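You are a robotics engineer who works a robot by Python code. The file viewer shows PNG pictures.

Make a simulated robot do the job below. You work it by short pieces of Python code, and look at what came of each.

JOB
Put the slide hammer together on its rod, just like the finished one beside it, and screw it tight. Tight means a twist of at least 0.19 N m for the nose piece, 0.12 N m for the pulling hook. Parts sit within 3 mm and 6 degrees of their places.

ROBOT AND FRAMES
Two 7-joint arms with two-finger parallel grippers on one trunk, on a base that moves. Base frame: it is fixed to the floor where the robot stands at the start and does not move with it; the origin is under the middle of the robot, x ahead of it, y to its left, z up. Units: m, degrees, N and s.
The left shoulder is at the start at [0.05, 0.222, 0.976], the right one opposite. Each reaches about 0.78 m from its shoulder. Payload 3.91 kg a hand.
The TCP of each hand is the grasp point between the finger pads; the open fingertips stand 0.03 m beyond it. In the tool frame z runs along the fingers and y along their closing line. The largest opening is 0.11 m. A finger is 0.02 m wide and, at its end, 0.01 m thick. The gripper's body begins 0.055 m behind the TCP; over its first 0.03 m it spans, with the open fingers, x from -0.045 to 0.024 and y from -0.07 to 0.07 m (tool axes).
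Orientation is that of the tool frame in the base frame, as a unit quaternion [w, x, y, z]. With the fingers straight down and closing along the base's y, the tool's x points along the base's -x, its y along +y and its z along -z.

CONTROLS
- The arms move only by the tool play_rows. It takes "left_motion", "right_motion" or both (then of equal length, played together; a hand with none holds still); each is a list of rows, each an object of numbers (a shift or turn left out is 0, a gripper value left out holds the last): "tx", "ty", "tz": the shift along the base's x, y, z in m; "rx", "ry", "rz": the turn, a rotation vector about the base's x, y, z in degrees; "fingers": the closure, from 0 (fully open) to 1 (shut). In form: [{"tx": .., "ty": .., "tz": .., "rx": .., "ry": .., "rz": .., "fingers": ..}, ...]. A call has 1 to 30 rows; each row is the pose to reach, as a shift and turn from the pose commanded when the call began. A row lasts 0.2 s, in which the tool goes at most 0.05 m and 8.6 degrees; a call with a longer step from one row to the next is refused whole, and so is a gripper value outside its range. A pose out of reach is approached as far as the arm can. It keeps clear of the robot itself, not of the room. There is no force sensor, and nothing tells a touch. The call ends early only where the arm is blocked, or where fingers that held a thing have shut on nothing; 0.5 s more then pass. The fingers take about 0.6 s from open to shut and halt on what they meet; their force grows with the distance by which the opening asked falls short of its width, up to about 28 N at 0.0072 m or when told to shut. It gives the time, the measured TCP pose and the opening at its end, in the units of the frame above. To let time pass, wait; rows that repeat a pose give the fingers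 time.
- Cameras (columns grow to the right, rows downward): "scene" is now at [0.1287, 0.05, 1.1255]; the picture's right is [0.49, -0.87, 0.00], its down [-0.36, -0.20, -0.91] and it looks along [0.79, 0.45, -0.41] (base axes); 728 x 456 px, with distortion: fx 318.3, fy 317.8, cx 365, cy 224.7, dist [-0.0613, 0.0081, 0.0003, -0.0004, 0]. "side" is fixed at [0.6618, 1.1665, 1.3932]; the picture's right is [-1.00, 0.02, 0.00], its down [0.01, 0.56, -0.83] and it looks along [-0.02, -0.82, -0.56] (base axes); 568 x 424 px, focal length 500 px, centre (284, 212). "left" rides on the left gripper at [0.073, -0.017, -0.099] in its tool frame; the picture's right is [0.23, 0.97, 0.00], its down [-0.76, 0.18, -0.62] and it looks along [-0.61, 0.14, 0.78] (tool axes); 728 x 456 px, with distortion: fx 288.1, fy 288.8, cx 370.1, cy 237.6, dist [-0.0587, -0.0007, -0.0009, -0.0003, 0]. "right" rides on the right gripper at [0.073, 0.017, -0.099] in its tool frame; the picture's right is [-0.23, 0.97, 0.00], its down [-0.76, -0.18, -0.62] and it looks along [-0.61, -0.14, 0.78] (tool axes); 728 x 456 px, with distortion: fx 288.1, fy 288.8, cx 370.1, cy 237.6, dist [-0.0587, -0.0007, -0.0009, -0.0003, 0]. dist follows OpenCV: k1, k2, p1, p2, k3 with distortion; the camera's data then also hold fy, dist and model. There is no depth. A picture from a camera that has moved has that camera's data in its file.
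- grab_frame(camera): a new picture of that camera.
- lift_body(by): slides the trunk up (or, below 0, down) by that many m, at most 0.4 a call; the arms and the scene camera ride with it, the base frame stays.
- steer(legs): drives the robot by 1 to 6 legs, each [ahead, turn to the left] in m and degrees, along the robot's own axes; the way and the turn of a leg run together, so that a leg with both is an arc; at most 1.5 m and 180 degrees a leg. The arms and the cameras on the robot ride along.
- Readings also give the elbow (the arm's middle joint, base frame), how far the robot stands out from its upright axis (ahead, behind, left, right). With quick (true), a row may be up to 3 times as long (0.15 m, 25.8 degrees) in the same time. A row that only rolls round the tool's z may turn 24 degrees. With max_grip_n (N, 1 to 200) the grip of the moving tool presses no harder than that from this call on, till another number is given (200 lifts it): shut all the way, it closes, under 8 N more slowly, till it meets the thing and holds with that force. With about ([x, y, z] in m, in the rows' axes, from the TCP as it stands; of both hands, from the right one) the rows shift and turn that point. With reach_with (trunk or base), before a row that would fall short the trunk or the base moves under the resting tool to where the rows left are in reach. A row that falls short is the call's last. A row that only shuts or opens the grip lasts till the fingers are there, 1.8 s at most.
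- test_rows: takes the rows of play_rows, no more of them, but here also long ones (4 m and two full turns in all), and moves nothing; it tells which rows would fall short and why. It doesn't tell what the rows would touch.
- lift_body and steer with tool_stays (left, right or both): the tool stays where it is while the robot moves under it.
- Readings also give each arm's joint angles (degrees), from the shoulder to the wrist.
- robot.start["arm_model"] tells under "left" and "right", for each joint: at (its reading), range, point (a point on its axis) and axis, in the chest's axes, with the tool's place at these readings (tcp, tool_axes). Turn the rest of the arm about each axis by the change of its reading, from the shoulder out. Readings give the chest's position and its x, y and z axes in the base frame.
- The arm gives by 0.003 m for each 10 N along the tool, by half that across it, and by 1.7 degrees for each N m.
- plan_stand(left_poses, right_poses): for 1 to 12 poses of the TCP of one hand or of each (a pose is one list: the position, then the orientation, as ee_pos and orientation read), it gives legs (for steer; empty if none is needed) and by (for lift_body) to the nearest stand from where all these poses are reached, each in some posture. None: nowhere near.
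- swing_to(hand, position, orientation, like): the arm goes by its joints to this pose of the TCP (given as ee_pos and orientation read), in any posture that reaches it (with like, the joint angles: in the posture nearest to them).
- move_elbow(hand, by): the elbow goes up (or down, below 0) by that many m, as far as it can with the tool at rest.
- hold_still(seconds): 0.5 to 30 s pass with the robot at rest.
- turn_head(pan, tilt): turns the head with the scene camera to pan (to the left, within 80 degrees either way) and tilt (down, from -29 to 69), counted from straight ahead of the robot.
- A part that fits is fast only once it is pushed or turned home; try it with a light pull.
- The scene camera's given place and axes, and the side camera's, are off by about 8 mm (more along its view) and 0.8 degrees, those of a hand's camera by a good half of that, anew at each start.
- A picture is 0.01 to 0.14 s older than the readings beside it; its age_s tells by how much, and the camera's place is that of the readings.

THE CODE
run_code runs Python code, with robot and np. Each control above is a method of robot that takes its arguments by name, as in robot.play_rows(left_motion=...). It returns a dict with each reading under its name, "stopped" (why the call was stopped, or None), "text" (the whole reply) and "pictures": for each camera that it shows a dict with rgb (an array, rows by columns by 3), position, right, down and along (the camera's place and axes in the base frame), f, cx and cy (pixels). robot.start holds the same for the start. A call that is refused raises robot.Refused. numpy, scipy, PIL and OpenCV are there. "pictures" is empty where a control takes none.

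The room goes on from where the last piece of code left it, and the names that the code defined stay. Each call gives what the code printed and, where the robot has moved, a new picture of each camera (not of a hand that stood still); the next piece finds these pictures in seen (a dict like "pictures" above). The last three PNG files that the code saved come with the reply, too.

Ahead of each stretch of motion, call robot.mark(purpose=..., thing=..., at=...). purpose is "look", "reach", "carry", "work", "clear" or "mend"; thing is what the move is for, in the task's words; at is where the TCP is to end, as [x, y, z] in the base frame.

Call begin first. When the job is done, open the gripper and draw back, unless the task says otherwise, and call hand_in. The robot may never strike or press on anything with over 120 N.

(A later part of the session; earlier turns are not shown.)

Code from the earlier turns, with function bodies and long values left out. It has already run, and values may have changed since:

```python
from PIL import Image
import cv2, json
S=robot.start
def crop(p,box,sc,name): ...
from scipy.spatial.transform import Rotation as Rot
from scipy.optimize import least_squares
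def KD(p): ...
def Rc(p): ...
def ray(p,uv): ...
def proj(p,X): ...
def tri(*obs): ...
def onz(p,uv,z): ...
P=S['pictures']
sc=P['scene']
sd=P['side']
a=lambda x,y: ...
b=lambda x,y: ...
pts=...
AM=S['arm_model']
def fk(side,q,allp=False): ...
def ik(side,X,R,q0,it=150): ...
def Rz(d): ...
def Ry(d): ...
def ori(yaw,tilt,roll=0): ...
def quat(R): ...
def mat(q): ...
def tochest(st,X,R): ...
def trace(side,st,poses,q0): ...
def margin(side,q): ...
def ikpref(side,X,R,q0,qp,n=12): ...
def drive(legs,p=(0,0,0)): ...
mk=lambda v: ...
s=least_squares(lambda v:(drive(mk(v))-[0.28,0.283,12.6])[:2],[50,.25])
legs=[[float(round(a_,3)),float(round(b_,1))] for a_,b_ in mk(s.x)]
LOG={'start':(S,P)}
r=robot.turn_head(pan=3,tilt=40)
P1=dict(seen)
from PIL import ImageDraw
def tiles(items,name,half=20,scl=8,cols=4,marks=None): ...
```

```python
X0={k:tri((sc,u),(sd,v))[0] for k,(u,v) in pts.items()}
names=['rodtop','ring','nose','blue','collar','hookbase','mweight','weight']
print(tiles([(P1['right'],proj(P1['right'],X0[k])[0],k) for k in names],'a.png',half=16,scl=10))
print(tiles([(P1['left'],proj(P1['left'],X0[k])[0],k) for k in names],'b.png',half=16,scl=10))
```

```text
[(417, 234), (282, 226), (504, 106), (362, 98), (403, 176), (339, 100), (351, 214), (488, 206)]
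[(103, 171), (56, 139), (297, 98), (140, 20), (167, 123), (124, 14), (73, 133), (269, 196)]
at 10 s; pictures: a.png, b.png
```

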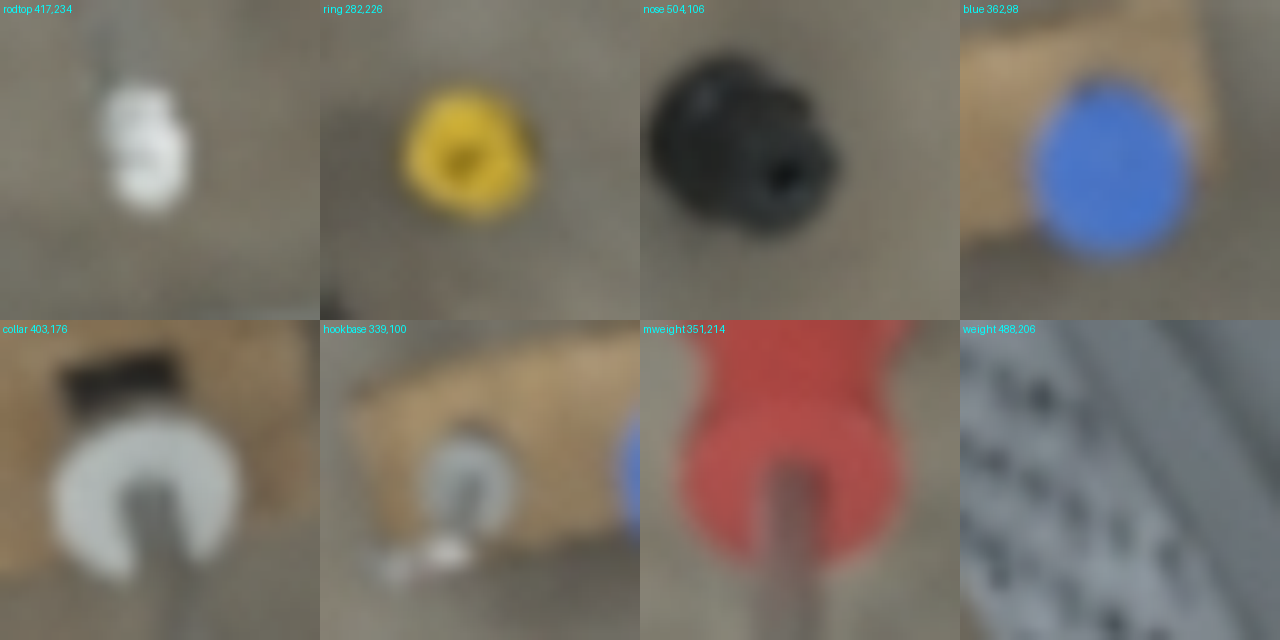

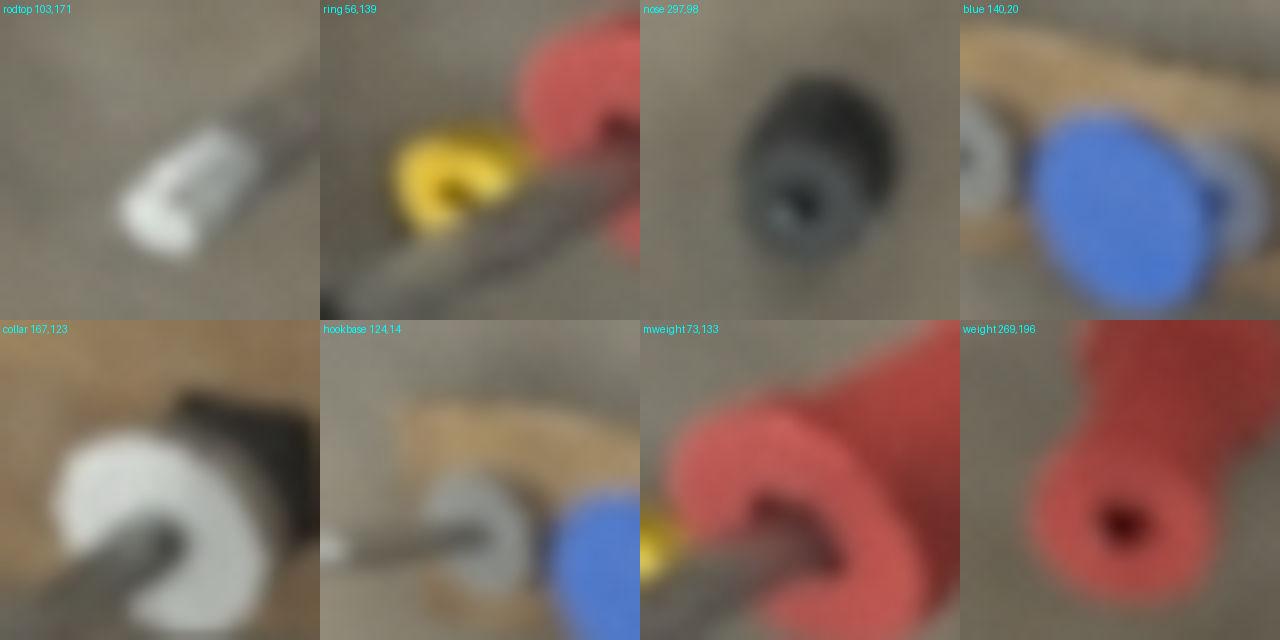

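```python
from scipy.ndimage import map_coordinates, gaussian_filter
PAR={};PRI={}
def addp(n,v,s):PAR[n]=np.atleast_1d(np.array(v,float)).copy();PRI[n]=(PAR[n].copy(),np.ones(len(PAR[n]))*np.array(s))
for c,(t_,r_) in dict(scene=(.006,.6),side=(.007,.6),left=(.003,.35),right=(.003,.35)).items(): addp('cam_'+c,np.zeros(6),[t_,t_,t_*1.5]+[np.radians(r_)]*3)
VIEW={}
def addview(n,cam,p):
    VIEW[n]=dict(cam=cam,p=p,R=Rc(p),o=np.array(p['position'],float),img=p['rgb'].astype(float))
    if cam!='side': addp('v_'+n,np.zeros(6),[.0005]*3+[np.radians(.08)]*3)
def rv2R(v):return cv2.Rodrigues(np.ascontiguousarray(v,float))[0]
def pose(n):
    v=VIEW[n];c=PAR['cam_'+v['cam']]
    if 'v_'+n in PAR:c=c+PAR['v_'+n]
    return v['o']+v['R']@c[:3],v['R']@rv2R(c[3:])
def pj(n,X,ps=None):
    o,R=ps or pose(n);p=VIEW[n]['p'];Y=(np.atleast_2d(X)-o)@R;x=Y[:,0]/Y[:,2];y=Y[:,1]/Y[:,2]
    k1,k2,p1,p2,k3=p.get('dist',np.zeros(5));r2=x*x+y*y;f=1+k1*r2+k2*r2*r2
    return np.c_[p['f']*(x*f+2*p1*x*y+p2*(r2+2*x*x))+p['cx'],p.get('fy',p['f'])*(y*f+p1*(r2+2*y*y)+2*p2*x*y)+p['cy']]
def cp(n):
    o,R=pose(n);p=dict(VIEW[n]['p']);p.update(position=o,right=R[:,0],down=R[:,1],along=R[:,2]);return p
for k in P: addview(k+'0',k,P[k])
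for k in ('scene','left','right'): addview(k+'1',k,P1[k])
OBS=[]
def ob(v,k,uv,s=.4):OBS.append((v,k,np.array(uv,float),s))
for k in names+['mhookbase']:
    addp(k,X0[k],.1);ob('scene0',k,pts[k][0]);ob('side0',k,pts[k][1],1.5 if k=='hookbase' else .4)
def tob(v,k,off,i,xy,s=.3,W=320,scl=10,cols=4):ob(v,k,(off[0]+(xy[0]-W*(i%cols))/scl,off[1]+(xy[1]-W*(i//cols))/scl),s)
oR=[(417,234),(282,226),(504,106),(362,98),(403,176),(339,100),(351,214)]
for i,xy in enumerate([(151,180),(468,163),(782,175),(1110,173),(146,500),(468,486),(792,490)]):tob('right1',names[i],oR[i],i,xy)
oL=[(103,171),(56,139),(297,98),(140,20),(167,123),(124,14),(73,133),(269,196)]
for i,xy in enumerate([(160,222),(455,195),(803,205),(1123,212),(162,536),(479,533),(797,533),(1123,523)]):tob('left1',names[i],oL[i],i,xy)
for k,xy in dict(rodtop=(256,335),collar=(242,812),mweight=(659,639),mhookbase=(732,248)).items():ob('scene1',k,(330+xy[0]/6,175+xy[1]/6),.3)
ob('scene1','blue',(355+29.2,395+24.2),.3);ob('scene1','hookbase',(355+59.4,395+39.2),.3)
ob('scene1','nose',(223+20.1,330+16.1),.3);ob('scene1','ring',(513+22.7,294+20.6),.3);ob('scene1','weight',(279+20.6,248+9.1),.3)
for k,xy in dict(blue=(365,294),hookbase=(251,244),nose=(1050,412)).items():ob('left0',k,(250+xy[0]/5,200+xy[1]/5))
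for k,xy in dict(blue=(245,342),weight=(763,648),nose=(893,229),rodtop=(729,1076)).items():ob('right0',k,(540+xy[0]/5,180+xy[1]/5))
EXTRA=[]
def resid(free):
    ps={n:pose(n) for n in VIEW}
    out=[(pj(v,PAR[k][:3],ps[v])[0]-uv)/s for v,k,uv,s in OBS]
    out+=[f(ps) for f in EXTRA]
    return np.concatenate(out+[(PAR[n]-PRI[n][0])/PRI[n][1] for n in free])
def solve(free=None,nfev=12):
    free=free or list(PAR);idx=np.cumsum([0]+[len(PAR[n]) for n in free])
    def f(x):
        for i,n in enumerate(free):PAR[n]=x[idx[i]:idx[i+1]]/1000
        return resid(free)
    s=least_squares(f,np.concatenate([PAR[n] for n in free])*1000,loss='soft_l1',f_scale=2,max_nfev=nfev);f(s.x)
    sg=np.sqrt(np.diag(np.linalg.inv(s.jac.T@s.jac)))
    global SG;SG={n:sg[idx[i]:idx[i+1]] for i,n in enumerate(free)}
    return s.cost,len(s.fun)
print(solve())
for n in PAR:print(n,(PAR[n]*1000).round(1),SG[n].round(1))
print(max((np.abs(pj(v,PAR[k])[0]-uv).max(),v,k) for v,k,uv,s in OBS))
def tcp(r,side):return np.array(r[side+'_ee_pos'],float),mat(r[side+'_orientation'])
def overlay(n,box,scl,name,lines=(),dots=()):
    im=Image.fromarray(VIEW[n]['p']['rgb']).crop(box);im=im.resize((im.width*scl,im.height*scl),Image.BICUBIC);d=ImageDraw.Draw(im)
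    for L in lines:
        u=(pj(n,np.array(L))-box[:2])*scl;d.line([tuple(x) for x in u],fill=(0,255,0),width=1)
    for D_ in dots:
        for u in (pj(n,np.array(D_))-box[:2])*scl:d.ellipse([u[0]-1.5,u[1]-1.5,u[0]+1.5,u[1]+1.5],fill=(255,0,255))
    if name:im.save(name)
    return im
def pads(r,side,w=None):
    X,R=tcp(r,side);w=(w or r[side+'_opening'])/2
    return [np.array([[.01,s*w,-.04],[.01,s*w,.03],[-.01,s*w,.03],[-.01,s*w,-.04]])@R.T+X for s in(1,-1)]
overlay('right1',(140,140,600,340),3,'a.png',pads(r,'right'));overlay('left1',(140,140,600,340),3,'b.png',pads(r,'left'));overlay('scene1',(200,0,660,200),3,'c.png',pads(r,'right'))
```

```text
(np.float64(35.531041557264516), 185)
cam_scene [-1.2 -5.3  7.6  9.3 -2.6 -6.8] [2.5 2.8 2.9 3.1 3.5 2.9]
cam_side [-4.2 -2.6 -1.9  1.4  5.5  2.6] [3.5 3.7 3.2 3.7 3.5 4. ]
cam_left [-2.9 -1.2 -4.1  2.1  6.   3.2] [2.3 2.2 2.9 3.3 3.7 2.4]
cam_right [ 3.1 -2.5 -3.5 -7.8  6.9 -4.3] [2.4 2.3 2.9 3.8 3.1 2.2]
v_scene0 [ 0.1  0.1 -0.2 -0.5  0.1 -0.3] [0.5 0.5 0.5 1.3 1.2 1.3]
v_right0 [ 0.1 -0.1 -0.1  0.2  0.2 -1.4] [0.5 0.5 0.5 1.3 1.2 1.4]
v_left0 [ 0.   0.2 -0.  -0.8  0.1  0.7] [0.5 0.5 0.5 1.4 1.3 1.4]
v_scene1 [-0.1 -0.2  0.2  0.7 -0.2  0.2] [0.5 0.5 0.5 1.3 1.2 1.2]
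v_left1 [-0.1 -0.2 -0.   1.   0.2 -0.5] [0.5 0.5 0.5 1.4 1.3 1.3]
v_right1 [ 0.  -0.   0.1 -0.5  0.1  1.1] [0.5 0.5 0.5 1.3 1.2 1.4]
rodtop [ 777.   469.1 1013.5] [2.6 2.6 2.9]
ring [984.5 159.1 734.7] [3.6 3.5 3.6]
nose [654.9 678.4 761.7] [3.  2.7 2.9]
blue [630.7 386.6 782.4] [2.8 2.7 2.8]
collar [776.6 470.2 832.3] [2.9 2.8 3. ]
hookbase [641.  339.8 752.7] [2.9 2.8 2.9]
mweight [800.3 361.9 925.7] [2.8 2.8 3. ]
weight [877.5 690.4 805.2] [3.2 2.9 3.1]
mhookbase [ 801.4  362.3 1048.8] [2.7 2.7 3. ]
(np.float64(1.8478200110467355), 'scene1', 'rodtop')
at 10 s; pictures: a.png, b.png, c.png
```

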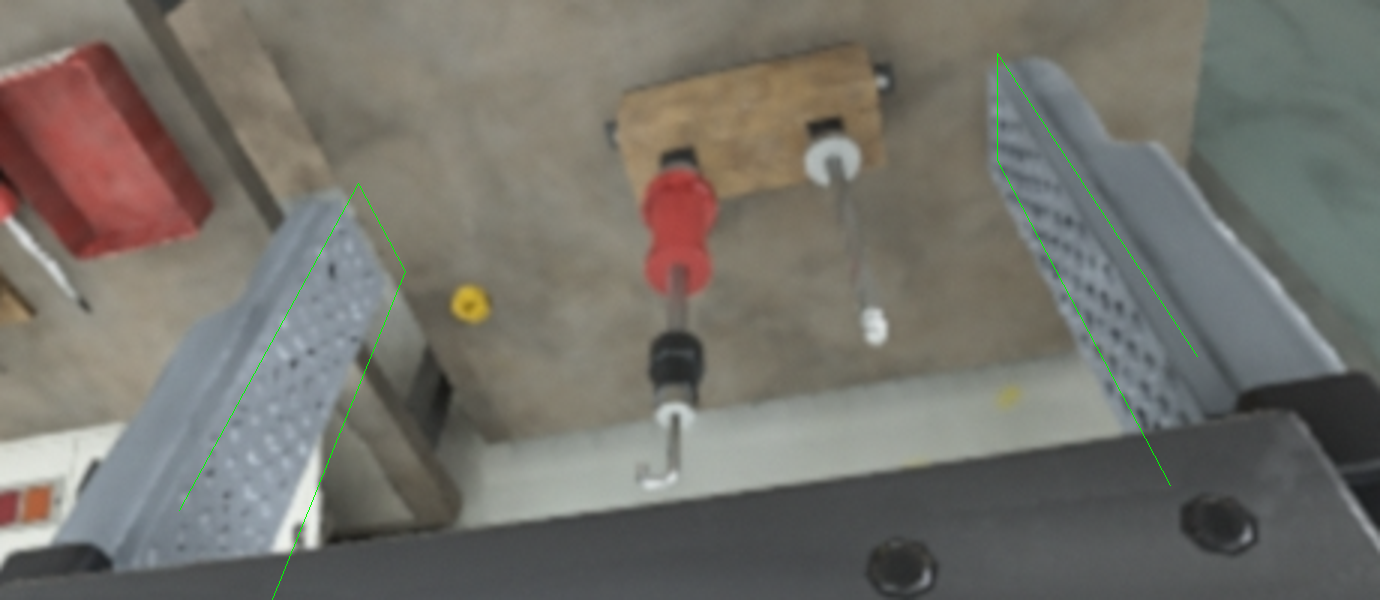

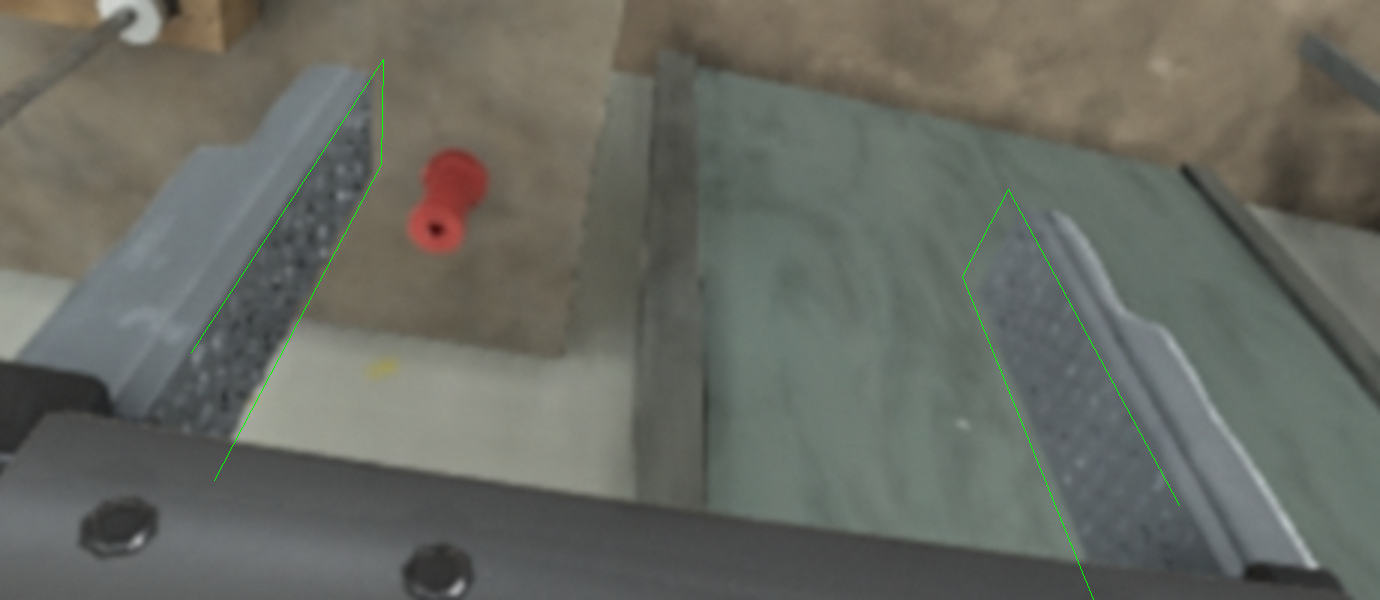

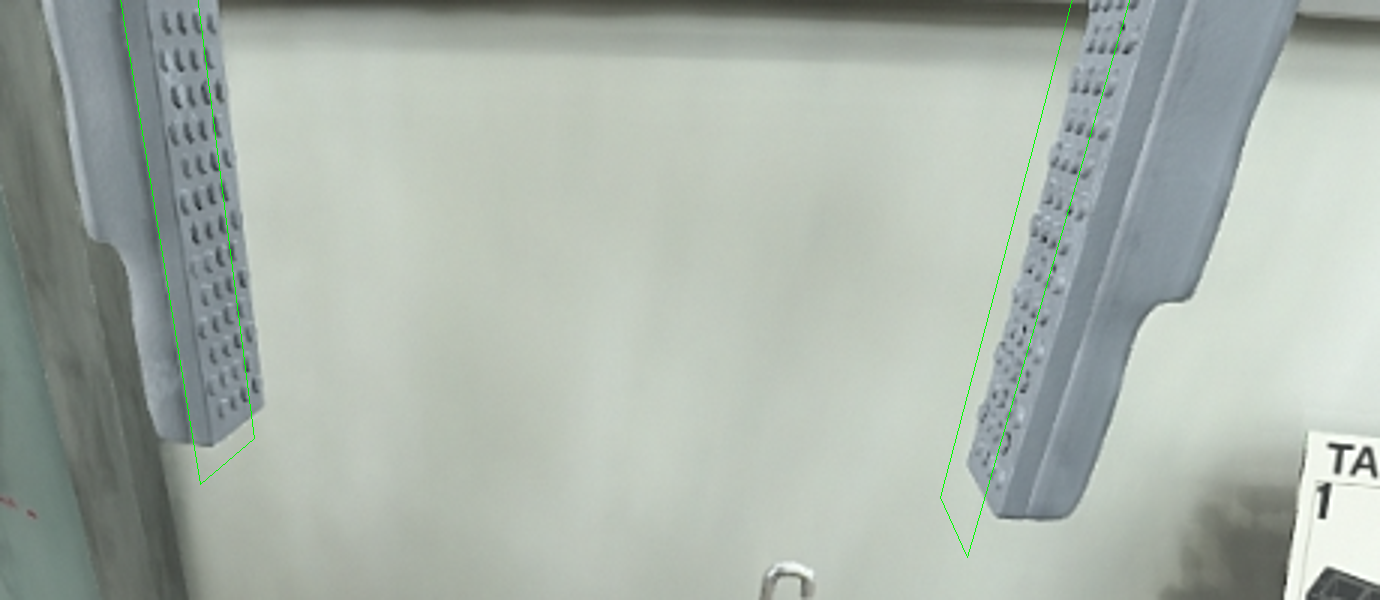

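```python
addview('side1','side',P1['side'])
it=[(P1['right'],(255,222),'R-'),(P1['right'],(478,180),'R+'),(P1['left'],(256,180),'L-'),(P1['left'],(480,225),'L+'),
(P1['scene'],(270,135),'s1+'),(P1['scene'],(538,160),'s1-'),(P['scene'],(433,238),'s0R+'),(P['scene'],(212,155),'s0L-'),(P['scene'],(150,148),'s0L+'),(P1['side'],(397,68),'sd1'),(P1['side'],(460,118),'sd1'),(P['side'],(472,125),'sd0')]
print(tiles(it,'a.png',half=24,scl=8))
it=[(P1['right'],u,'R') for u in [(147,361),(218,355),(441,329),(546,314)]]+[(P1['left'],u,'L') for u in [(179,315),(286,330),(511,357),(583,364)]]
print(tiles(it,'b.png',half=20,scl=8))
```

```text
[(231, 198), (454, 156), (232, 156), (456, 201), (246, 111), (514, 136), (409, 214), (188, 131), (126, 124), (373, 44), (436, 94), (448, 101)]
[(127, 341), (198, 335), (421, 309), (526, 294), (159, 295), (266, 310), (491, 337), (563, 344)]
at 10 s; pictures: a.png, b.png
```

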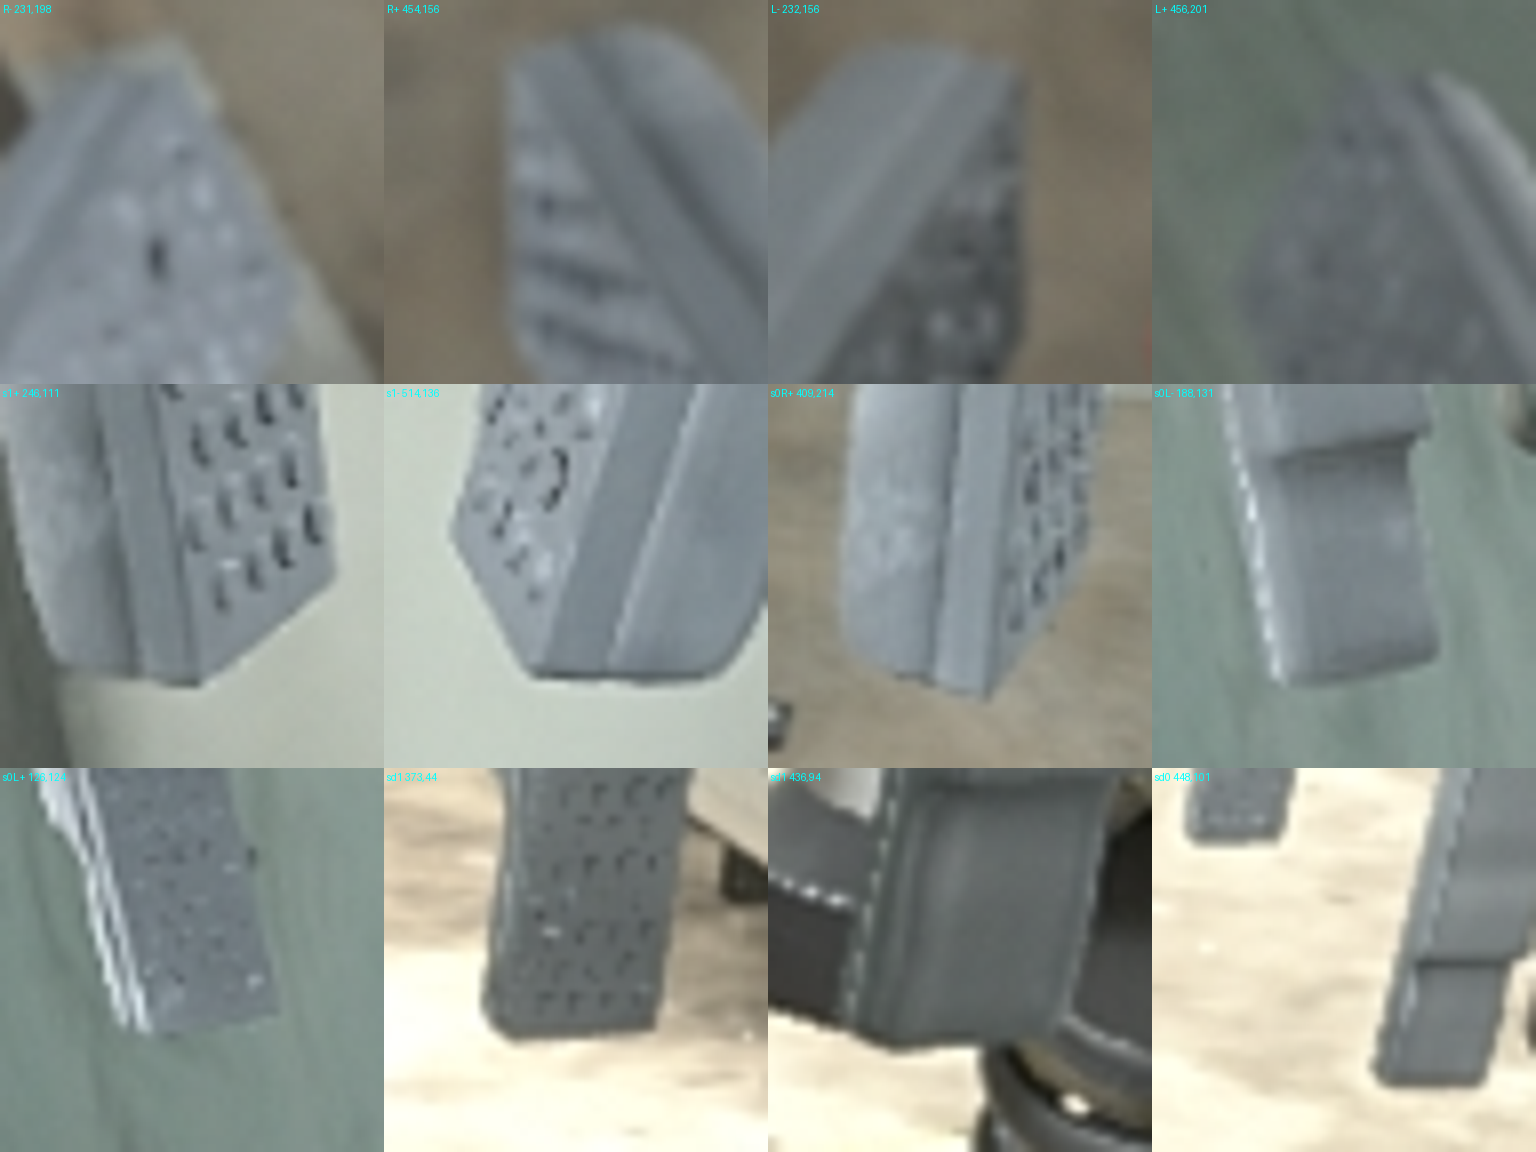

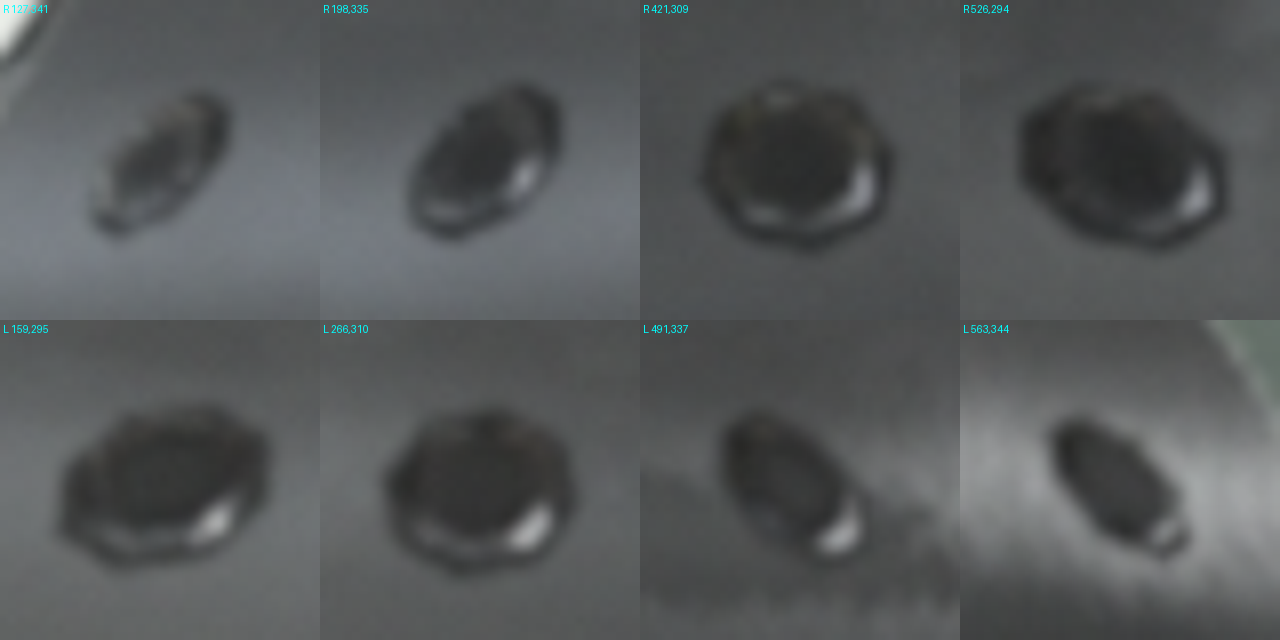

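```python
for key in ('start','s1'):
    rr,pp=LOG[key]
    for sde in ('left','right'):
        X,R=tcp(rr,sde);print(key,sde,R.T@(pp[sde]['position']-X),(R.T@Rc(pp[sde])).T.ravel(),rr[sde+'_orientation'],rr[sde+'_ee_pos'])
```

```text
start left [ 0.0724 -0.018  -0.0995] [ 0.2284  0.9736  0.0006 -0.7626  0.1792 -0.6216 -0.6053  0.1415  0.7833] [0.0, 0.001, 1.0, 0.0] [0.3334, 0.4083, 1.0751]
start right [ 0.0734  0.0159 -0.0983] [-0.2265  0.974  -0.0013 -0.7627 -0.1782 -0.6217 -0.6057 -0.1398  0.7833] [0.0, 0.001, 1.0, -0.001] [0.2781, 0.0374, 1.0778]
s1 left [ 0.0731 -0.0165 -0.0995] [ 0.226   0.9741  0.0006 -0.7612  0.177  -0.6239 -0.6078  0.1406  0.7815] [0.0, -0.102, 0.995, 0.0] [0.5261, 0.7433, 1.2552]
s1 right [ 0.0721  0.0155 -0.0982] [-0.2252  0.9743  0.0022 -0.7624 -0.1748 -0.6231 -0.6067 -0.142   0.7822] [0.0, -0.101, 0.995, 0.001] [0.5447, 0.3704, 1.2582]
at 10 s; pictures: none, as the robot has not moved
```

```python
def orth(M):u,s_,vt=np.linalg.svd(M);return u@vt
CIT={'left':(np.array([.0728,-.0166,-.099]),orth(np.array([[.2265,.974,0],[-.7622,.1773,-.6226],[-.6064,.141,.7826]]).T)),
     'right':(np.array([.0728,.0166,-.099]),orth(np.array([[-.2265,.974,0],[-.7622,-.1773,-.6226],[-.6064,-.141,.7826]]).T))}
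def toolpose(n):
    v=VIEW[n];c=PAR['v_'+n];o=v['o']+v['R']@c[:3];R=v['R']@rv2R(c[3:]);t,Q=CIT[v['cam']];Rt=R@Q.T;return o-Rt@t,Rt
addp('pad',[.0095,.0003,.030],[.001,.0007,.0007]);addp('bolt',[.024,.0235,.042,-.065],.01)
def lm(k,w):
    if k[0]=='p':p=PAR['pad'];return np.array([k[1]*p[0],k[2]*(w/2+p[1]),p[2]])
    p=PAR['bolt'];return np.array([p[0],np.sign(k[1])*p[abs(k[1])],p[3]])
TOBS=[]
def to(v,hv,k,off,i,xy,s,W=384,w=.11):TOBS.append((v,hv,k,np.array([off[0]+(xy[0]-W*(i%4))/8,off[1]+(xy[1]-W*(i//4))/8]),s,w))
o=[(231,198),(454,156),(232,156),(456,201),(246,111),(514,136),(409,214),(188,131),(126,124),(373,44),(436,94),(448,101)]
for v,hv,i,sy,n_,f_ in [('right1','right1',0,-1,(174,68),(299,298)),('right1','right1',1,1,(508,62),(510,345)),('left1','left1',2,-1,(1027,68),(1026,345)),('left1','left1',3,1,(1358,70),(1234,294)),
  ('scene1','right1',4,1,(201,686),(338,580)),('scene1','right1',5,-1,(531,677),(449,537)),('scene0','right0',6,1,(989,698),(1088,548)),('scene0','left0',8,1,(152,1037),(281,1013)),('side1','left1',9,-1,(503,1039),(657,1030)),('side0','left0',11,-1,(1192,844),(1282,841))]:
    to(v,hv,('p',-1 if v.startswith('side') else 1,sy),o[i],i,n_,.6);to(v,hv,('p',1 if v.startswith('side') else -1,sy),o[i],i,f_,.6)
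o=[(127,341),(198,335),(421,309),(526,294),(159,295),(266,310),(491,337),(563,344)]
for i,xy in enumerate([(161,166),(486,163),(798,166),(1123,167),(164,488),(482,492),(792,487),(1120,487)]):
    v='right1' if i<4 else 'left1';to(v,v,('b',[-2,-1,1,2][i%4]),o[i],i,xy,.4,W=320)
def tres(ps):
    out=[]
    for v,hv,k,uv,s,w in TOBS:
        X,R=toolpose(hv);out.append((pj(v,X+R@lm(k,w),ps[v])[0]-uv)/s)
    return np.concatenate(out)
TCPOBS={'left0':tcp(S,'left'),'right0':tcp(S,'right'),'left1':tcp(r,'left'),'right1':tcp(r,'right')}
def tcpres(ps):return np.concatenate([(toolpose(n)[0]-X)/.0006 for n,(X,R) in TCPOBS.items()])
EXTRA[:]=[tres,tcpres]
print(solve())
for n in PAR:print(n,(PAR[n]*1000).round(1),SG[n].round(1))
print(tres({n:pose(n) for n in VIEW}).round(1))
print(sorted([(round(np.abs(pj(v,PAR[k])[0]-uv).max(),2),v,k) for v,k,uv,s in OBS])[-8:])
```

```text
(np.float64(164.97575206312987), 260)
cam_scene [-1.7 -4.2  8.2  9.8 -2.3 -7. ] [0.7 1.8 1.2 2.5 2.  1.9]
cam_side [-3.9 -2.5 -2.   1.3  5.6  2.7] [1.7 2.1 2.3 2.  2.1 2.6]
cam_left [-2.6 -2.9 -2.7  2.   5.7  2.9] [0.3 1.2 1.5 2.6 1.7 1.6]
cam_right [ 4.3 -2.8 -3.1 -7.6  6.8 -4.4] [0.3 1.2 1.5 2.6 1.5 1.2]
v_scene0 [-0.3  0.7 -0.1 -0.4  0.2 -0.3] [0.5 0.6 0.5 1.2 1.1 1.2]
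v_right0 [-0.1  0.9 -0.3  0.   0.2 -1.3] [0.4 0.4 0.4 1.2 1.1 1.3]
v_left0 [ 0.1  0.5 -0.2 -1.   0.1  0.7] [0.4 0.4 0.4 1.3 1.1 1.4]
v_scene1 [-0.1  0.2  0.6  1.   0.   0. ] [0.4 0.5 0.6 1.2 1.1 1.2]
v_left1 [-0.5  0.3  0.1  0.8 -0.1 -0.8] [0.4 0.4 0.4 1.2 1.1 1.3]
v_right1 [-0.5  0.9 -0.6 -0.6 -0.2  1.1] [0.4 0.5 0.4 1.2 1.1 1.2]
rodtop [ 776.9  469.3 1013.3] [0.9 0.8 2.1]
ring [984.4 159.3 734.6] [1.9 1.4 2.9]
nose [654.8 678.4 761.6] [1.3 0.9 2.1]
blue [630.5 386.7 782.2] [1.1 0.8 2.1]
collar [776.4 470.3 832.1] [1.2 0.9 2.2]
hookbase [640.8 340.  752.5] [1.3 0.8 2.2]
mweight [800.1 362.1 925.4] [1.1 0.8 2.2]
weight [877.4 690.3 805.1] [1.5 1.1 2.4]
mhookbase [ 801.2  362.4 1048.5] [1.2 0.8 2.2]
pad [ 9.7  0.4 26.7] [0.1 0.3 1.9]
bolt [ 24.4  24.6  44.8 -67.2] [0.6 0.3 0.5 1.8]
[ 1.3  0.7  1.6 -0.1  0.4 -1.1  0.7 -2.4 -2.3  1.8 -2.6  2.  -3.5  0.7 -3.4  1.  -0.8  2.3 -0.6  0.9 -0.1  0.8  0.5 -0.5 -0.4  3.  -1.8  8.5 -0.
  0.6 -0.3  0.6  4.  -0.8  2.4 -1.5  0.9  0.3  0.4  0.7  0.3  1.4  1.   0.8 -0.2 -1.  -1.9 -2.1  0.3  5.6  0.6  5.6  1.7  4.8 -0.2  3.1]
[(np.float64(0.65), 'left1', 'weight'), (np.float64(0.66), 'right0', 'nose'), (np.float64(0.66), 'right1', 'rodtop'), (np.float64(0.74), 'left0', 'blue'), (np.float64(0.87), 'side0', 'hookbase'), (np.float64(1.1), 'left0', 'nose'), (np.float64(1.15), 'scene0', 'mhookbase'), (np.float64(2.42), 'scene1', 'rodtop')]
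at 10 s; pictures: none, as the robot has not moved
```

```python
PRI['pad'][1][2]=.003
print(solve(nfev=60))
for n in PAR:print(n,(PAR[n]*1000).round(1),SG[n].round(1))
print(tres({n:pose(n) for n in VIEW}).round(1))
print(sorted([(round(float(np.abs(pj(v,PAR[k])[0]-uv).max()),2),v,k) for v,k,uv,s in OBS])[-8:])
```

```text
(np.float64(60.979350940419735), 260)
cam_scene [-3.4 -1.3  8.3 13.5 -0.3 -9.2] [0.6 1.9 1.2 2.4 1.8 1.8]
cam_side [-0.2 -3.3 -0.8 -0.2  2.4  5.8] [1.3 2.1 2.2 1.8 1.7 2.4]
cam_left [-3.2 -3.2 -2.7  0.2  4.3  2.2] [0.2 1.3 1.6 2.5 1.5 1.1]
cam_right [ 5.2 -3.4 -2.9 -8.2  3.8 -7.2] [0.2 1.3 1.6 2.4 1.4 1. ]
v_scene0 [-0.1  0.3 -0.  -0.4  0.1 -0.1] [0.4 0.5 0.5 1.2 1.1 1.2]
v_right0 [ 0.2  0.5 -0.4 -1.1  1.1 -0.7] [0.4 0.4 0.4 1.3 1.1 1.1]
v_left0 [ 0.6 -0.   0.2 -1.1  1.1  0.6] [0.4 0.4 0.4 1.3 1.2 1.4]
v_scene1 [ 0.1 -0.3  0.1  0.6 -0.1 -0. ] [0.4 0.5 0.5 1.2 1.1 1.2]
v_left1 [ 0.  -0.3  0.3  2.1  0.9  0.1] [0.4 0.4 0.4 1.4 1.2 1.1]
v_right1 [ 0.3 -0.2 -0.3 -0.2 -0.2  1.7] [0.4 0.4 0.4 1.1 1.1 1.3]
rodtop [ 775.3  469.4 1013.1] [0.9 0.7 2.2]
ring [983.8 159.4 734.9] [1.9 1.3 2.8]
nose [654.4 677.7 760.7] [1.2 0.8 2.2]
blue [630.1 386.7 781.7] [1.1 0.7 2.1]
collar [775.4 470.1 831.9] [1.2 0.8 2.3]
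hookbase [640.4 339.9 752. ] [1.2 0.7 2.2]
mweight [798.9 362.3 925.3] [1.1 0.8 2.3]
weight [876.5 689.6 804.7] [1.4 1.  2.4]
mhookbase [ 799.   362.7 1048.2] [1.1 0.7 2.2]
pad [ 9.8  0.7 27.3] [0.1 0.3 2. ]
bolt [ 22.7  25.5  46.6 -65.6] [0.5 0.2 0.4 1.9]
[-0.5  0.6  0.1  0.3 -0.2 -0.7  0.2 -1.2  0.   0.2 -0.4  1.1 -0.4 -0.4 -0.8  0.4 -0.   0.9  0.3 -0.3 -0.2  0.3  0.2 -0.8  0.5 -1.7 -0.9  4.1 -0.
 -0.1  0.  -0.   0.9  0.3 -0.2 -0.6  0.3 -0.3  0.1  0.1 -0.1 -0.2  0.5 -0.  -0.1  0.4  0.   0.1 -0.2 -0.3  0.1  0.1  0.8  0.5 -0.5 -0.6]
[(0.49, 'scene0', 'nose'), (0.5, 'right0', 'rodtop'), (0.51, 'side0', 'mweight'), (0.53, 'side0', 'rodtop'), (0.54, 'left0', 'nose'), (0.69, 'side0', 'hookbase'), (0.7, 'scene0', 'mhookbase'), (2.33, 'scene1', 'rodtop')]
at 10 s; pictures: none, as the robot has not moved
```

```python
OBS[:]=[o_ for o_ in OBS if not(o_[0]=='scene1' and o_[1]=='rodtop')]
PRI['pad'][1][2]=.001
addp('dring',[.016,.010,.0065],.003);addp('dw',[.025,.012,.0175,.020,.008,.084,.007],.004);addp('dnose',[.016,.018,.012,.040,.004],.003)
addp('dcol',[.018,.010,.0055],.003);addp('dhook',[.010,.014],.003);addp('dblue',[.015,.003],.002)
def cyls(kind):
    # (radius, top, bottom, is_hole) below the top centre
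    if kind=='ring':d=PAR['dring'];return [(d[0],0,-d[1],0),(d[2],0,0,1)]
    if kind=='w':d=PAR['dw'];return [(d[3],0,-d[4],0),(d[2],-d[4],-d[5]+d[1],0),(d[0],-d[5]+d[1],-d[5],0),(d[6],0,0,1)]
    if kind=='nose':d=PAR['dnose'];return [(d[2],0,-d[3]+d[1],0),(d[0],-d[3]+d[1],-d[3],0),(d[4],0,0,1)]
    if kind=='col':d=PAR['dcol'];return [(d[0],0,-d[1],0)]
    if kind=='hook':d=PAR['dhook'];return [(d[0],0,-d[1],0)]
    if kind=='blue':d=PAR['dblue'];return [(d[0],0,-d[1],0)]
    if kind=='mtop':h=PAR['dhook'][1];return cyls('hook')+[(a_,b_-h,c_-h,0) for a_,b_,c_,_ in cyls('nose')[:2]]
KIND=dict(ring='ring',weight='w',nose='nose',collar='col',hookbase='hook',blue='blue',mweight='w',mhookbase='mtop')
def objpose(k):
    p=PAR[k];return p[:3],(rv2R([p[3],p[4],0]) if len(p)>3 else np.eye(3))
def spts(k,sm):
    C=np.array(cyls(KIND[k]))[sm[:,0].astype(int)];X,R=objpose(k)
    return X+np.c_[C[:,0]*np.cos(sm[:,2]),C[:,0]*np.sin(sm[:,2]),C[:,1]+(C[:,2]-C[:,1])*sm[:,1]]@R.T
def hidden(pts_,o,solids,pad=0):
    d=o-pts_;d/=np.linalg.norm(d,axis=1)[:,None];Q=pts_[:,None]+d[:,None]*np.arange(.0015,.3,.001)[None,:,None];h=np.zeros(len(pts_),bool)
    for c,r_,z1,z0 in solids:h|=((np.hypot(Q[...,0]-c[0],Q[...,1]-c[1])<r_+pad-1e-4)&(Q[...,2]<c[2]+z1)&(Q[...,2]>c[2]+z0)).any(1)
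    return h
def rods():return [(PAR['collar'],.008,.183,0),(PAR['mweight'],.008,.1,0),(PAR['hookbase'],.004,.05,0),(PAR['mhookbase'],.004,.05,0)]
def boxhid(pts_,o,hands):
    h=np.zeros(len(pts_),bool);d=o-pts_;L=np.linalg.norm(d,axis=1);d/=L[:,None];Q=pts_[:,None]+d[:,None]*np.arange(0,min(.3,L.min()-.03),.001)[None,:,None]
    for X,R,w in hands:
        T=(Q-X)@R;x,y,z=T[...,0],np.abs(T[...,1]),T[...,2];m=.0012
        h|=((np.abs(x)<.010+m+np.clip(.03-z,0,1)*.045)&(y>w/2-m*.5)&(y<w/2+np.where(z>.008,.011,.02)+m)&(z<.03+m)&(z>-.06)).any(1)
        h|=((x<.026)&(x>-.047)&(y<.066)&(z<-.053)&(z>-.25)).any(1)
    return h
EDG={}
def findedges(n,k,rng_=2.0,hands=(),thr=5,keep=None):
    o,_=pose(n);X,R=objpose(k);C=cyls(KIND[k]);ol=R.T@(o-X);az=np.arctan2(ol[1],ol[0]);D=np.hypot(*ol[:2]);pxm=VIEW[n]['p']['f']/np.linalg.norm(ol);sm=[];tg=[]
    for i,(r_,z1,z0,hole) in enumerate(C):
        N=int(np.clip(2*np.pi*r_*pxm/2.5,8,48))
        for f_ in ([0] if hole else [0,1]):
            if f_==0 and i>0 and not hole and C[i-1][0]>r_:continue
            for t in np.arange(N)*2*np.pi/N:sm.append((i,f_,t));tg.append((0,0,.01))
        if not hole and D>r_:
            N=int(np.clip((z1-z0)*pxm*D/np.linalg.norm(ol)/2.5,1,14))
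            for sg in(1,-1):
                for f_ in (np.arange(N)+.5)/N:sm.append((i,f_,az+sg*np.arccos(r_/D)));tg.append((0,.01,0))
    sm=np.array(sm);Pw=spts(k,sm);u=pj(n,Pw);t=pj(n,spts(k,sm+np.array(tg)))-u;t/=np.linalg.norm(t,axis=1)[:,None];nr=np.c_[-t[:,1],t[:,0]]
    ok=~hidden((Pw-X)@R,ol,[(np.zeros(3),a_,b_,c_) for a_,b_,c_,h_ in C if not h_])&~hidden(Pw,o,rods())
    oth=[(PAR[j],a_,b_,c_) for j in('mweight','mhookbase','blue') if j!=k for a_,b_,c_,h_ in cyls(KIND[j]) if not h_];ok&=~hidden(Pw,o,oth,.002)
    hands=list(hands)+VIEW[n].get('hands',[])
    if VIEW[n]['cam'] in CIT:hands.append((*toolpose(n),VIEW[n].get('w',.11)))
    ok&=~boxhid(Pw,o,hands)
    img=VIEW[n]['img'];ok&=(u[:,0]>4)&(u[:,1]>4)&(u[:,0]<img.shape[1]-4)&(u[:,1]<img.shape[0]-4)
    if keep is not None:ok&=keep(sm,Pw)
    sm,u,nr=sm[ok],u[ok],nr[ok]
    if len(sm)==0:EDG.pop((n,k),None);return 0
    ss=np.arange(-rng_-.5,rng_+.51,.1);Q=u[:,None]+nr[:,None]*ss[None,:,None]-.5
    if 'sm' not in VIEW[n]:
        from scipy.ndimage import spline_filter
        VIEW[n]['sm']=[spline_filter(gaussian_filter(img[...,c],.5)) for c in range(3)]
    V=np.stack([map_coordinates(VIEW[n]['sm'][c],[Q[...,1],Q[...,0]],order=3,prefilter=False) for c in range(3)],-1)
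    G=np.linalg.norm(V[:,10:]-V[:,:-10],axis=-1)/1.7;j=G.argmax(1);g=G.max(1);ok=(j>0)&(j<G.shape[1]-1)&(g>thr)
    # leave out samples with another parallel model edge close by
    dv=u[None]-u[:,None];dn=np.abs((dv*nr[:,None]).sum(-1));dt=np.abs(dv[...,0]*nr[:,None,1]-dv[...,1]*nr[:,None,0]);idn=sm[:,0]*10+np.where((sm[:,1]==0)|(sm[:,1]==1),sm[:,1],2)
    ok&=~((dn<2.2)&(dn>.6)&(dt<1.3)&(idn[:,None]!=idn[None])).any(1)
    EDG[(n,k)]=(sm[ok],(u+nr*ss[5:-5][j][:,None])[ok],nr[ok],(.45+5/g)[ok]);return int(ok.sum())
def eres(ps,keys=None):
    return np.concatenate([((pj(n,spts(k,sm),ps[n])-u)*nr).sum(1)/s_ for (n,k),(sm,u,nr,s_) in EDG.items() if len(sm) and (keys is None or (n,k) in keys)])
EXTRA[:]=[tres,tcpres,eres]
STAT=['ring','weight','nose','collar','hookbase','blue','mweight','mhookbase']
import time
for it_ in range(2):
    for n in ('scene0','side0','scene1','right1','left1'):
        for k in STAT:findedges(n,k,2.0 if it_==0 else 1.5)
    t0=time.time();print(solve(nfev=25),time.time()-t0)
def report(ks=None):
    for n in ks or [n for n in PAR if not n.startswith('v_')]:print(n,(PAR[n]*1000).round(1),SG[n].round(1) if n in SG else '')
report()
def circ(k):
    X,R=objpose(k);t=np.linspace(0,2*np.pi,40)
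    return [X+np.c_[r_*np.cos(t),r_*np.sin(t),t*0+z]@R.T for r_,z1,z0,h in cyls(KIND[k]) for z in(z1,z0)]
def show(pairs,name,W=400,cols=4,lines=True):
    out=Image.new('RGB',(W*min(cols,len(pairs)),W*((len(pairs)+cols-1)//cols)))
    for i,(n,k) in enumerate(pairs):
        L=circ(k);u=pj(n,np.vstack(L));c=(u.min(0)+u.max(0))/2;h=int((u.max(0)-u.min(0)).max()*.6+4);x0,y0=int(c[0])-h,int(c[1])-h;s_=W/(2*h)
        im=Image.fromarray(VIEW[n]['p']['rgb']).crop((x0,y0,x0+2*h,y0+2*h)).resize((W,W),Image.BICUBIC);d=ImageDraw.Draw(im)
        if lines:
            for l in L:d.line([tuple(x) for x in (pj(n,l)-[x0,y0])*s_],fill=(0,255,0))
            if (n,k) in EDG:
                for x in (EDG[(n,k)][1]-[x0,y0])*s_:d.ellipse([x[0]-1.5,x[1]-1.5,x[0]+1.5,x[1]+1.5],fill=(255,0,255))
        d.text((3,3),f'{n} {k} {x0},{y0} x{s_:.2f}',fill=(0,255,255));out.paste(im,(W*(i%cols),W*(i//cols)))
    out.save(name)
show([('scene1',k) for k in STAT]+[('side0',k) for k in ('ring','weight','nose','mhookbase')],'a.png')
```

```text
(np.float64(387.64596992739024), 1527) 4.192995071411133
(np.float64(206.8689652889645), 1568) 3.623866319656372
cam_scene [-3.3  0.4  9.3 12.2 -0.8 -9.3] [0.6 1.  0.8 1.8 1.6 1.5]
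cam_side [ 0.3 -2.3  2.6 -0.8  2.9  4.8] [1.1 1.3 1.4 1.3 1.4 1.7]
cam_left [-3.1 -4.2 -1.4  2.4  3.6  2.8] [0.2 0.7 0.9 1.9 1.3 1. ]
cam_right [ 5.2 -4.4 -1.6 -6.4  3.7 -7.6] [0.2 0.7 0.9 1.9 1.2 1. ]
rodtop [ 774.5  469.  1011.1] [0.7 0.6 1.2]
ring [983.2 159.1 731.7] [1.3 1.  1.6]
nose [653.2 677.3 758. ] [0.9 0.7 1.2]
blue [628.7 386.  780.3] [0.8 0.6 1.2]
collar [773.9 469.6 830.3] [0.8 0.6 1.2]
hookbase [638.7 339.4 750.9] [0.9 0.6 1.3]
mweight [797.4 362.2 923.4] [0.8 0.6 1.2]
weight [875.8 689.  801.9] [1.1 0.8 1.3]
mhookbase [ 797.4  362.1 1045.9] [0.7 0.6 1.2]
pad [ 9.8  0.8 29.5] [0.1 0.2 1. ]
bolt [ 22.7  25.5  46.5 -63.9] [0.4 0.2 0.4 1. ]
dring [16.7 10.6  6. ] [0.2 0.7 0.3]
dw [25.5 12.7 17.3 20.6  8.7 81.1  6.1] [0.1 0.4 0.1 0.1 0.6 0.4 0.3]
dnose [15.2 16.6 11.8 37.   3.4] [0.1 0.5 0.2 0.3 0.2]
dcol [19.   9.9  5.5] [0.1 0.4 3. ]
dhook [ 9.8 12.5] [0.1 0.3]
dblue [15.1  0.2] [0.1 0.5]
at 10 s; pictures: a.png
```

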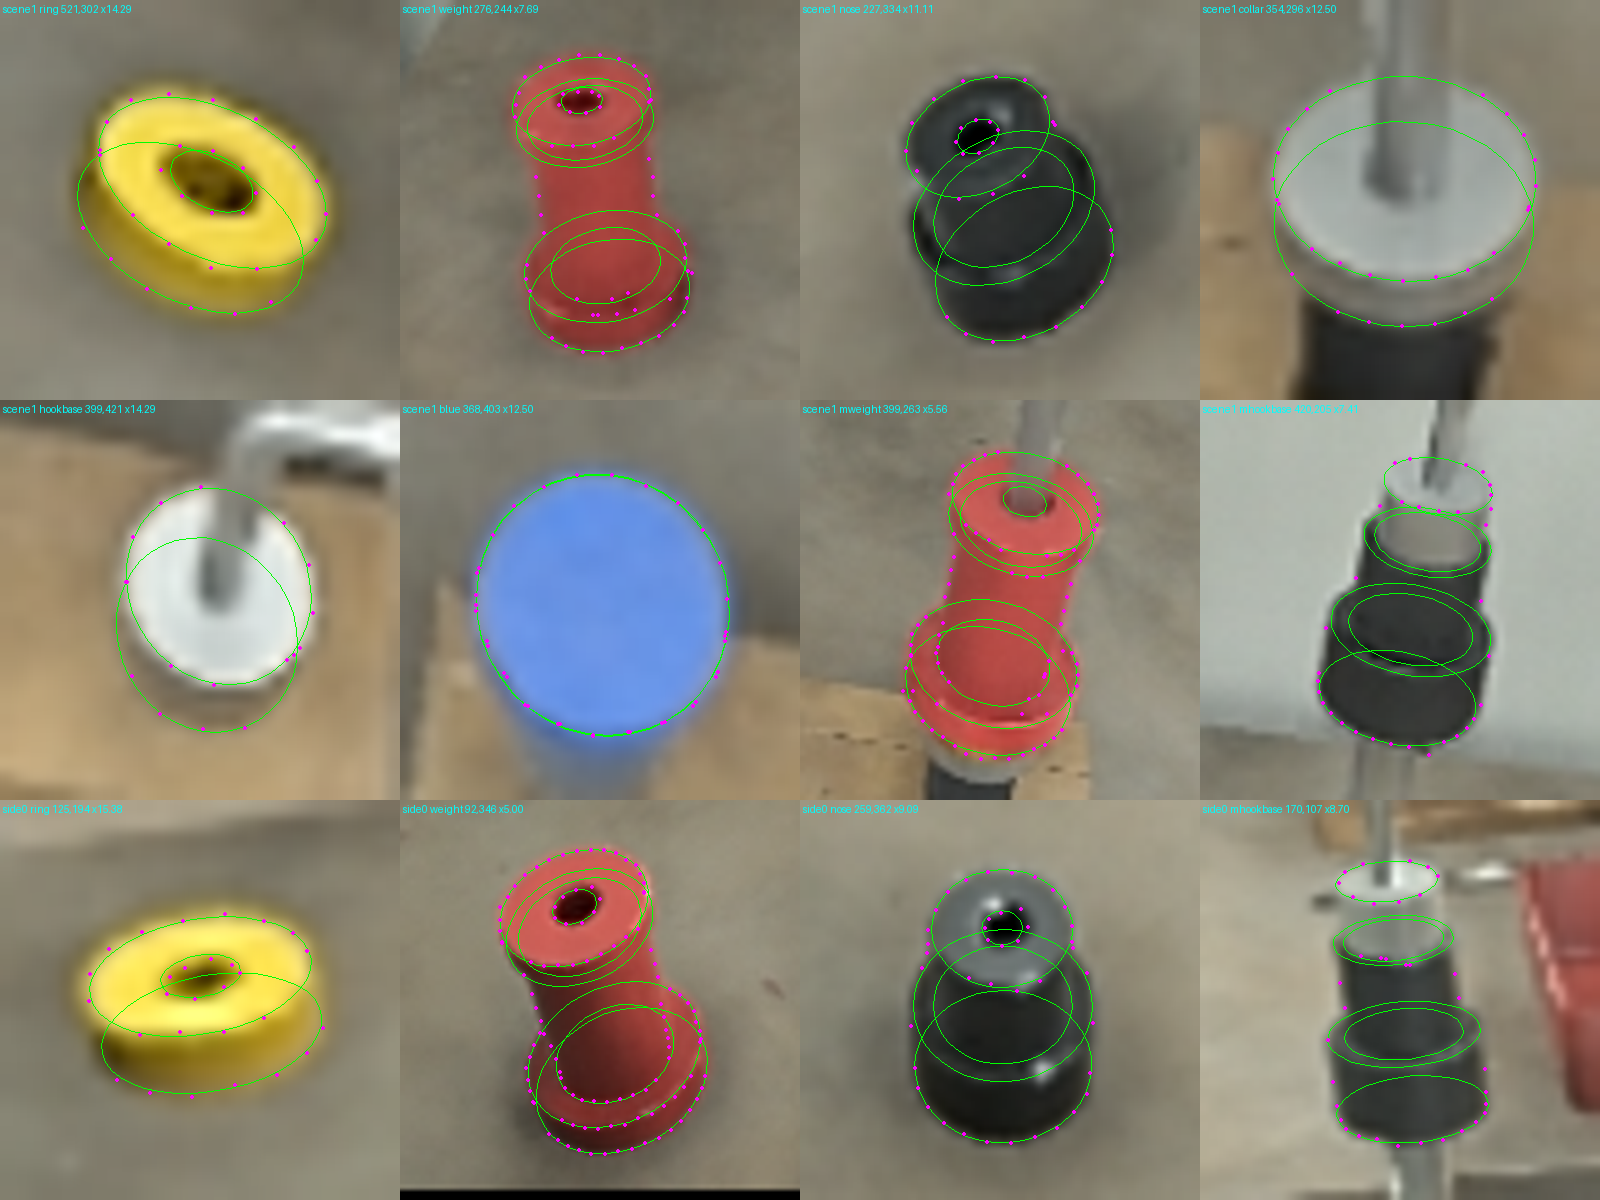

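```python
ST=[0.281,0.2785,11.65,0.180]
def fkw(side,q,st=None):
    st=st or ST;X,R,ps,ax=fk(side,q,True);Rb=Rz(st[2]);o=np.array([st[0],st[1],.9753+st[3]]);return o+Rb@X,Rb@R,o+ps@Rb.T
RR=ori(10,55,180)
ringT=np.array([-.0045,0,.0245])
ringC=PAR['ring']-[0,0,.0055]
g=ringC-RR@ringT;pre=g-RR[:,2]*.03+[0,0,.03]
print(g,pre,'low corner',g+RR@[-.01,0,.03])
qg,e=ikpref('right',*tochest(ST,pre,RR),[55,33,-70,65,10,-35,-115],[55,33,-70,65,10,-35,-115],5);print(qg,e)
q0=np.array(r['right_joint angles'])
for s_ in np.linspace(0,1,11):
    X,R,ps=fkw('right',q0+s_*(qg-q0));print(round(s_,1),X,R[:,2].round(2),ps[5].round(2),ps[3].round(2))
def rowsto(X0,R0,X1,R1,f=None):
    d=X1-X0;rv=Rot.from_matrix(R1@R0.T).as_rotvec(degrees=True);o=dict(tx=d[0],ty=d[1],tz=d[2],rx=rv[0],ry=rv[1],rz=rv[2])
    if f is not None:o['fingers']=f
    return {k:float(v) for k,v in o.items()}
X0_,R0_=tcp(r,'right')
print(robot.test_rows(right_motion=[rowsto(X0_,R0_,np.array([.72,.17,1.05]),ori(10,25,90)),rowsto(X0_,R0_,pre,RR),rowsto(X0_,R0_,g,RR)])['text'])
```

```text
[0.966  0.156  0.7439] [0.9418 0.1518 0.7911] low corner [0.9845 0.1593 0.7185]
[  46.5449   38.7911  -69.8625   74.9777    6.5826  -37.1089 -110.0288] 2.460378832857891e-06
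0.0 [0.5446 0.3703 1.2573] [ 0. -0. -1.] [0.54 0.37 1.45] [0.62 0.13 1.31]
0.1 [0.5454 0.4025 1.2457] [-0.31  0.22 -0.92] [0.6  0.36 1.42] [0.64 0.11 1.28]
0.2 [0.5588 0.4329 1.2492] [-0.54  0.45 -0.71] [0.66 0.35 1.38] [0.66 0.1  1.24]
0.3 [0.5937 0.4576 1.2586] [-0.62  0.66 -0.42] [0.71 0.33 1.34] [0.67 0.08 1.21]
0.4 [0.653  0.4718 1.2609] [-0.53  0.84 -0.13] [0.75 0.31 1.28] [0.67 0.06 1.17]
0.5 [0.7317 0.4705 1.2435] [-0.29  0.95  0.1 ] [0.79 0.29 1.22] [0.67 0.04 1.13]
0.6 [0.8182 0.4493 1.1974] [0.05 0.98 0.2 ] [0.81 0.26 1.16] [0.66 0.02 1.1 ]
0.7 [0.8967 0.4053 1.1204] [0.4  0.9  0.14] [0.82 0.23 1.09] [0.65 0.   1.06]
0.8 [0.9508 0.3385 1.018 ] [ 0.69  0.73 -0.04] [0.82 0.2  1.03] [ 0.63 -0.02  1.04]
0.9 [0.9679 0.2519 0.9026] [ 0.83  0.46 -0.31] [0.81 0.16 0.96] [ 0.61 -0.04  1.01]
1.0 [0.9418 0.1518 0.7911] [ 0.81  0.14 -0.57] [0.79 0.12 0.9 ] [ 0.59 -0.06  0.99]
right hand would fall short: row 2, 3 (row 2: joint 3, 7 at its end (1 is at the shoulder); short by 0.106 m and 84.0 degrees; another posture of the arm reaches the last pose; with reach_with the robot looks for a place from which the rows are in reach)
at 10 s; pictures: scene, side
```

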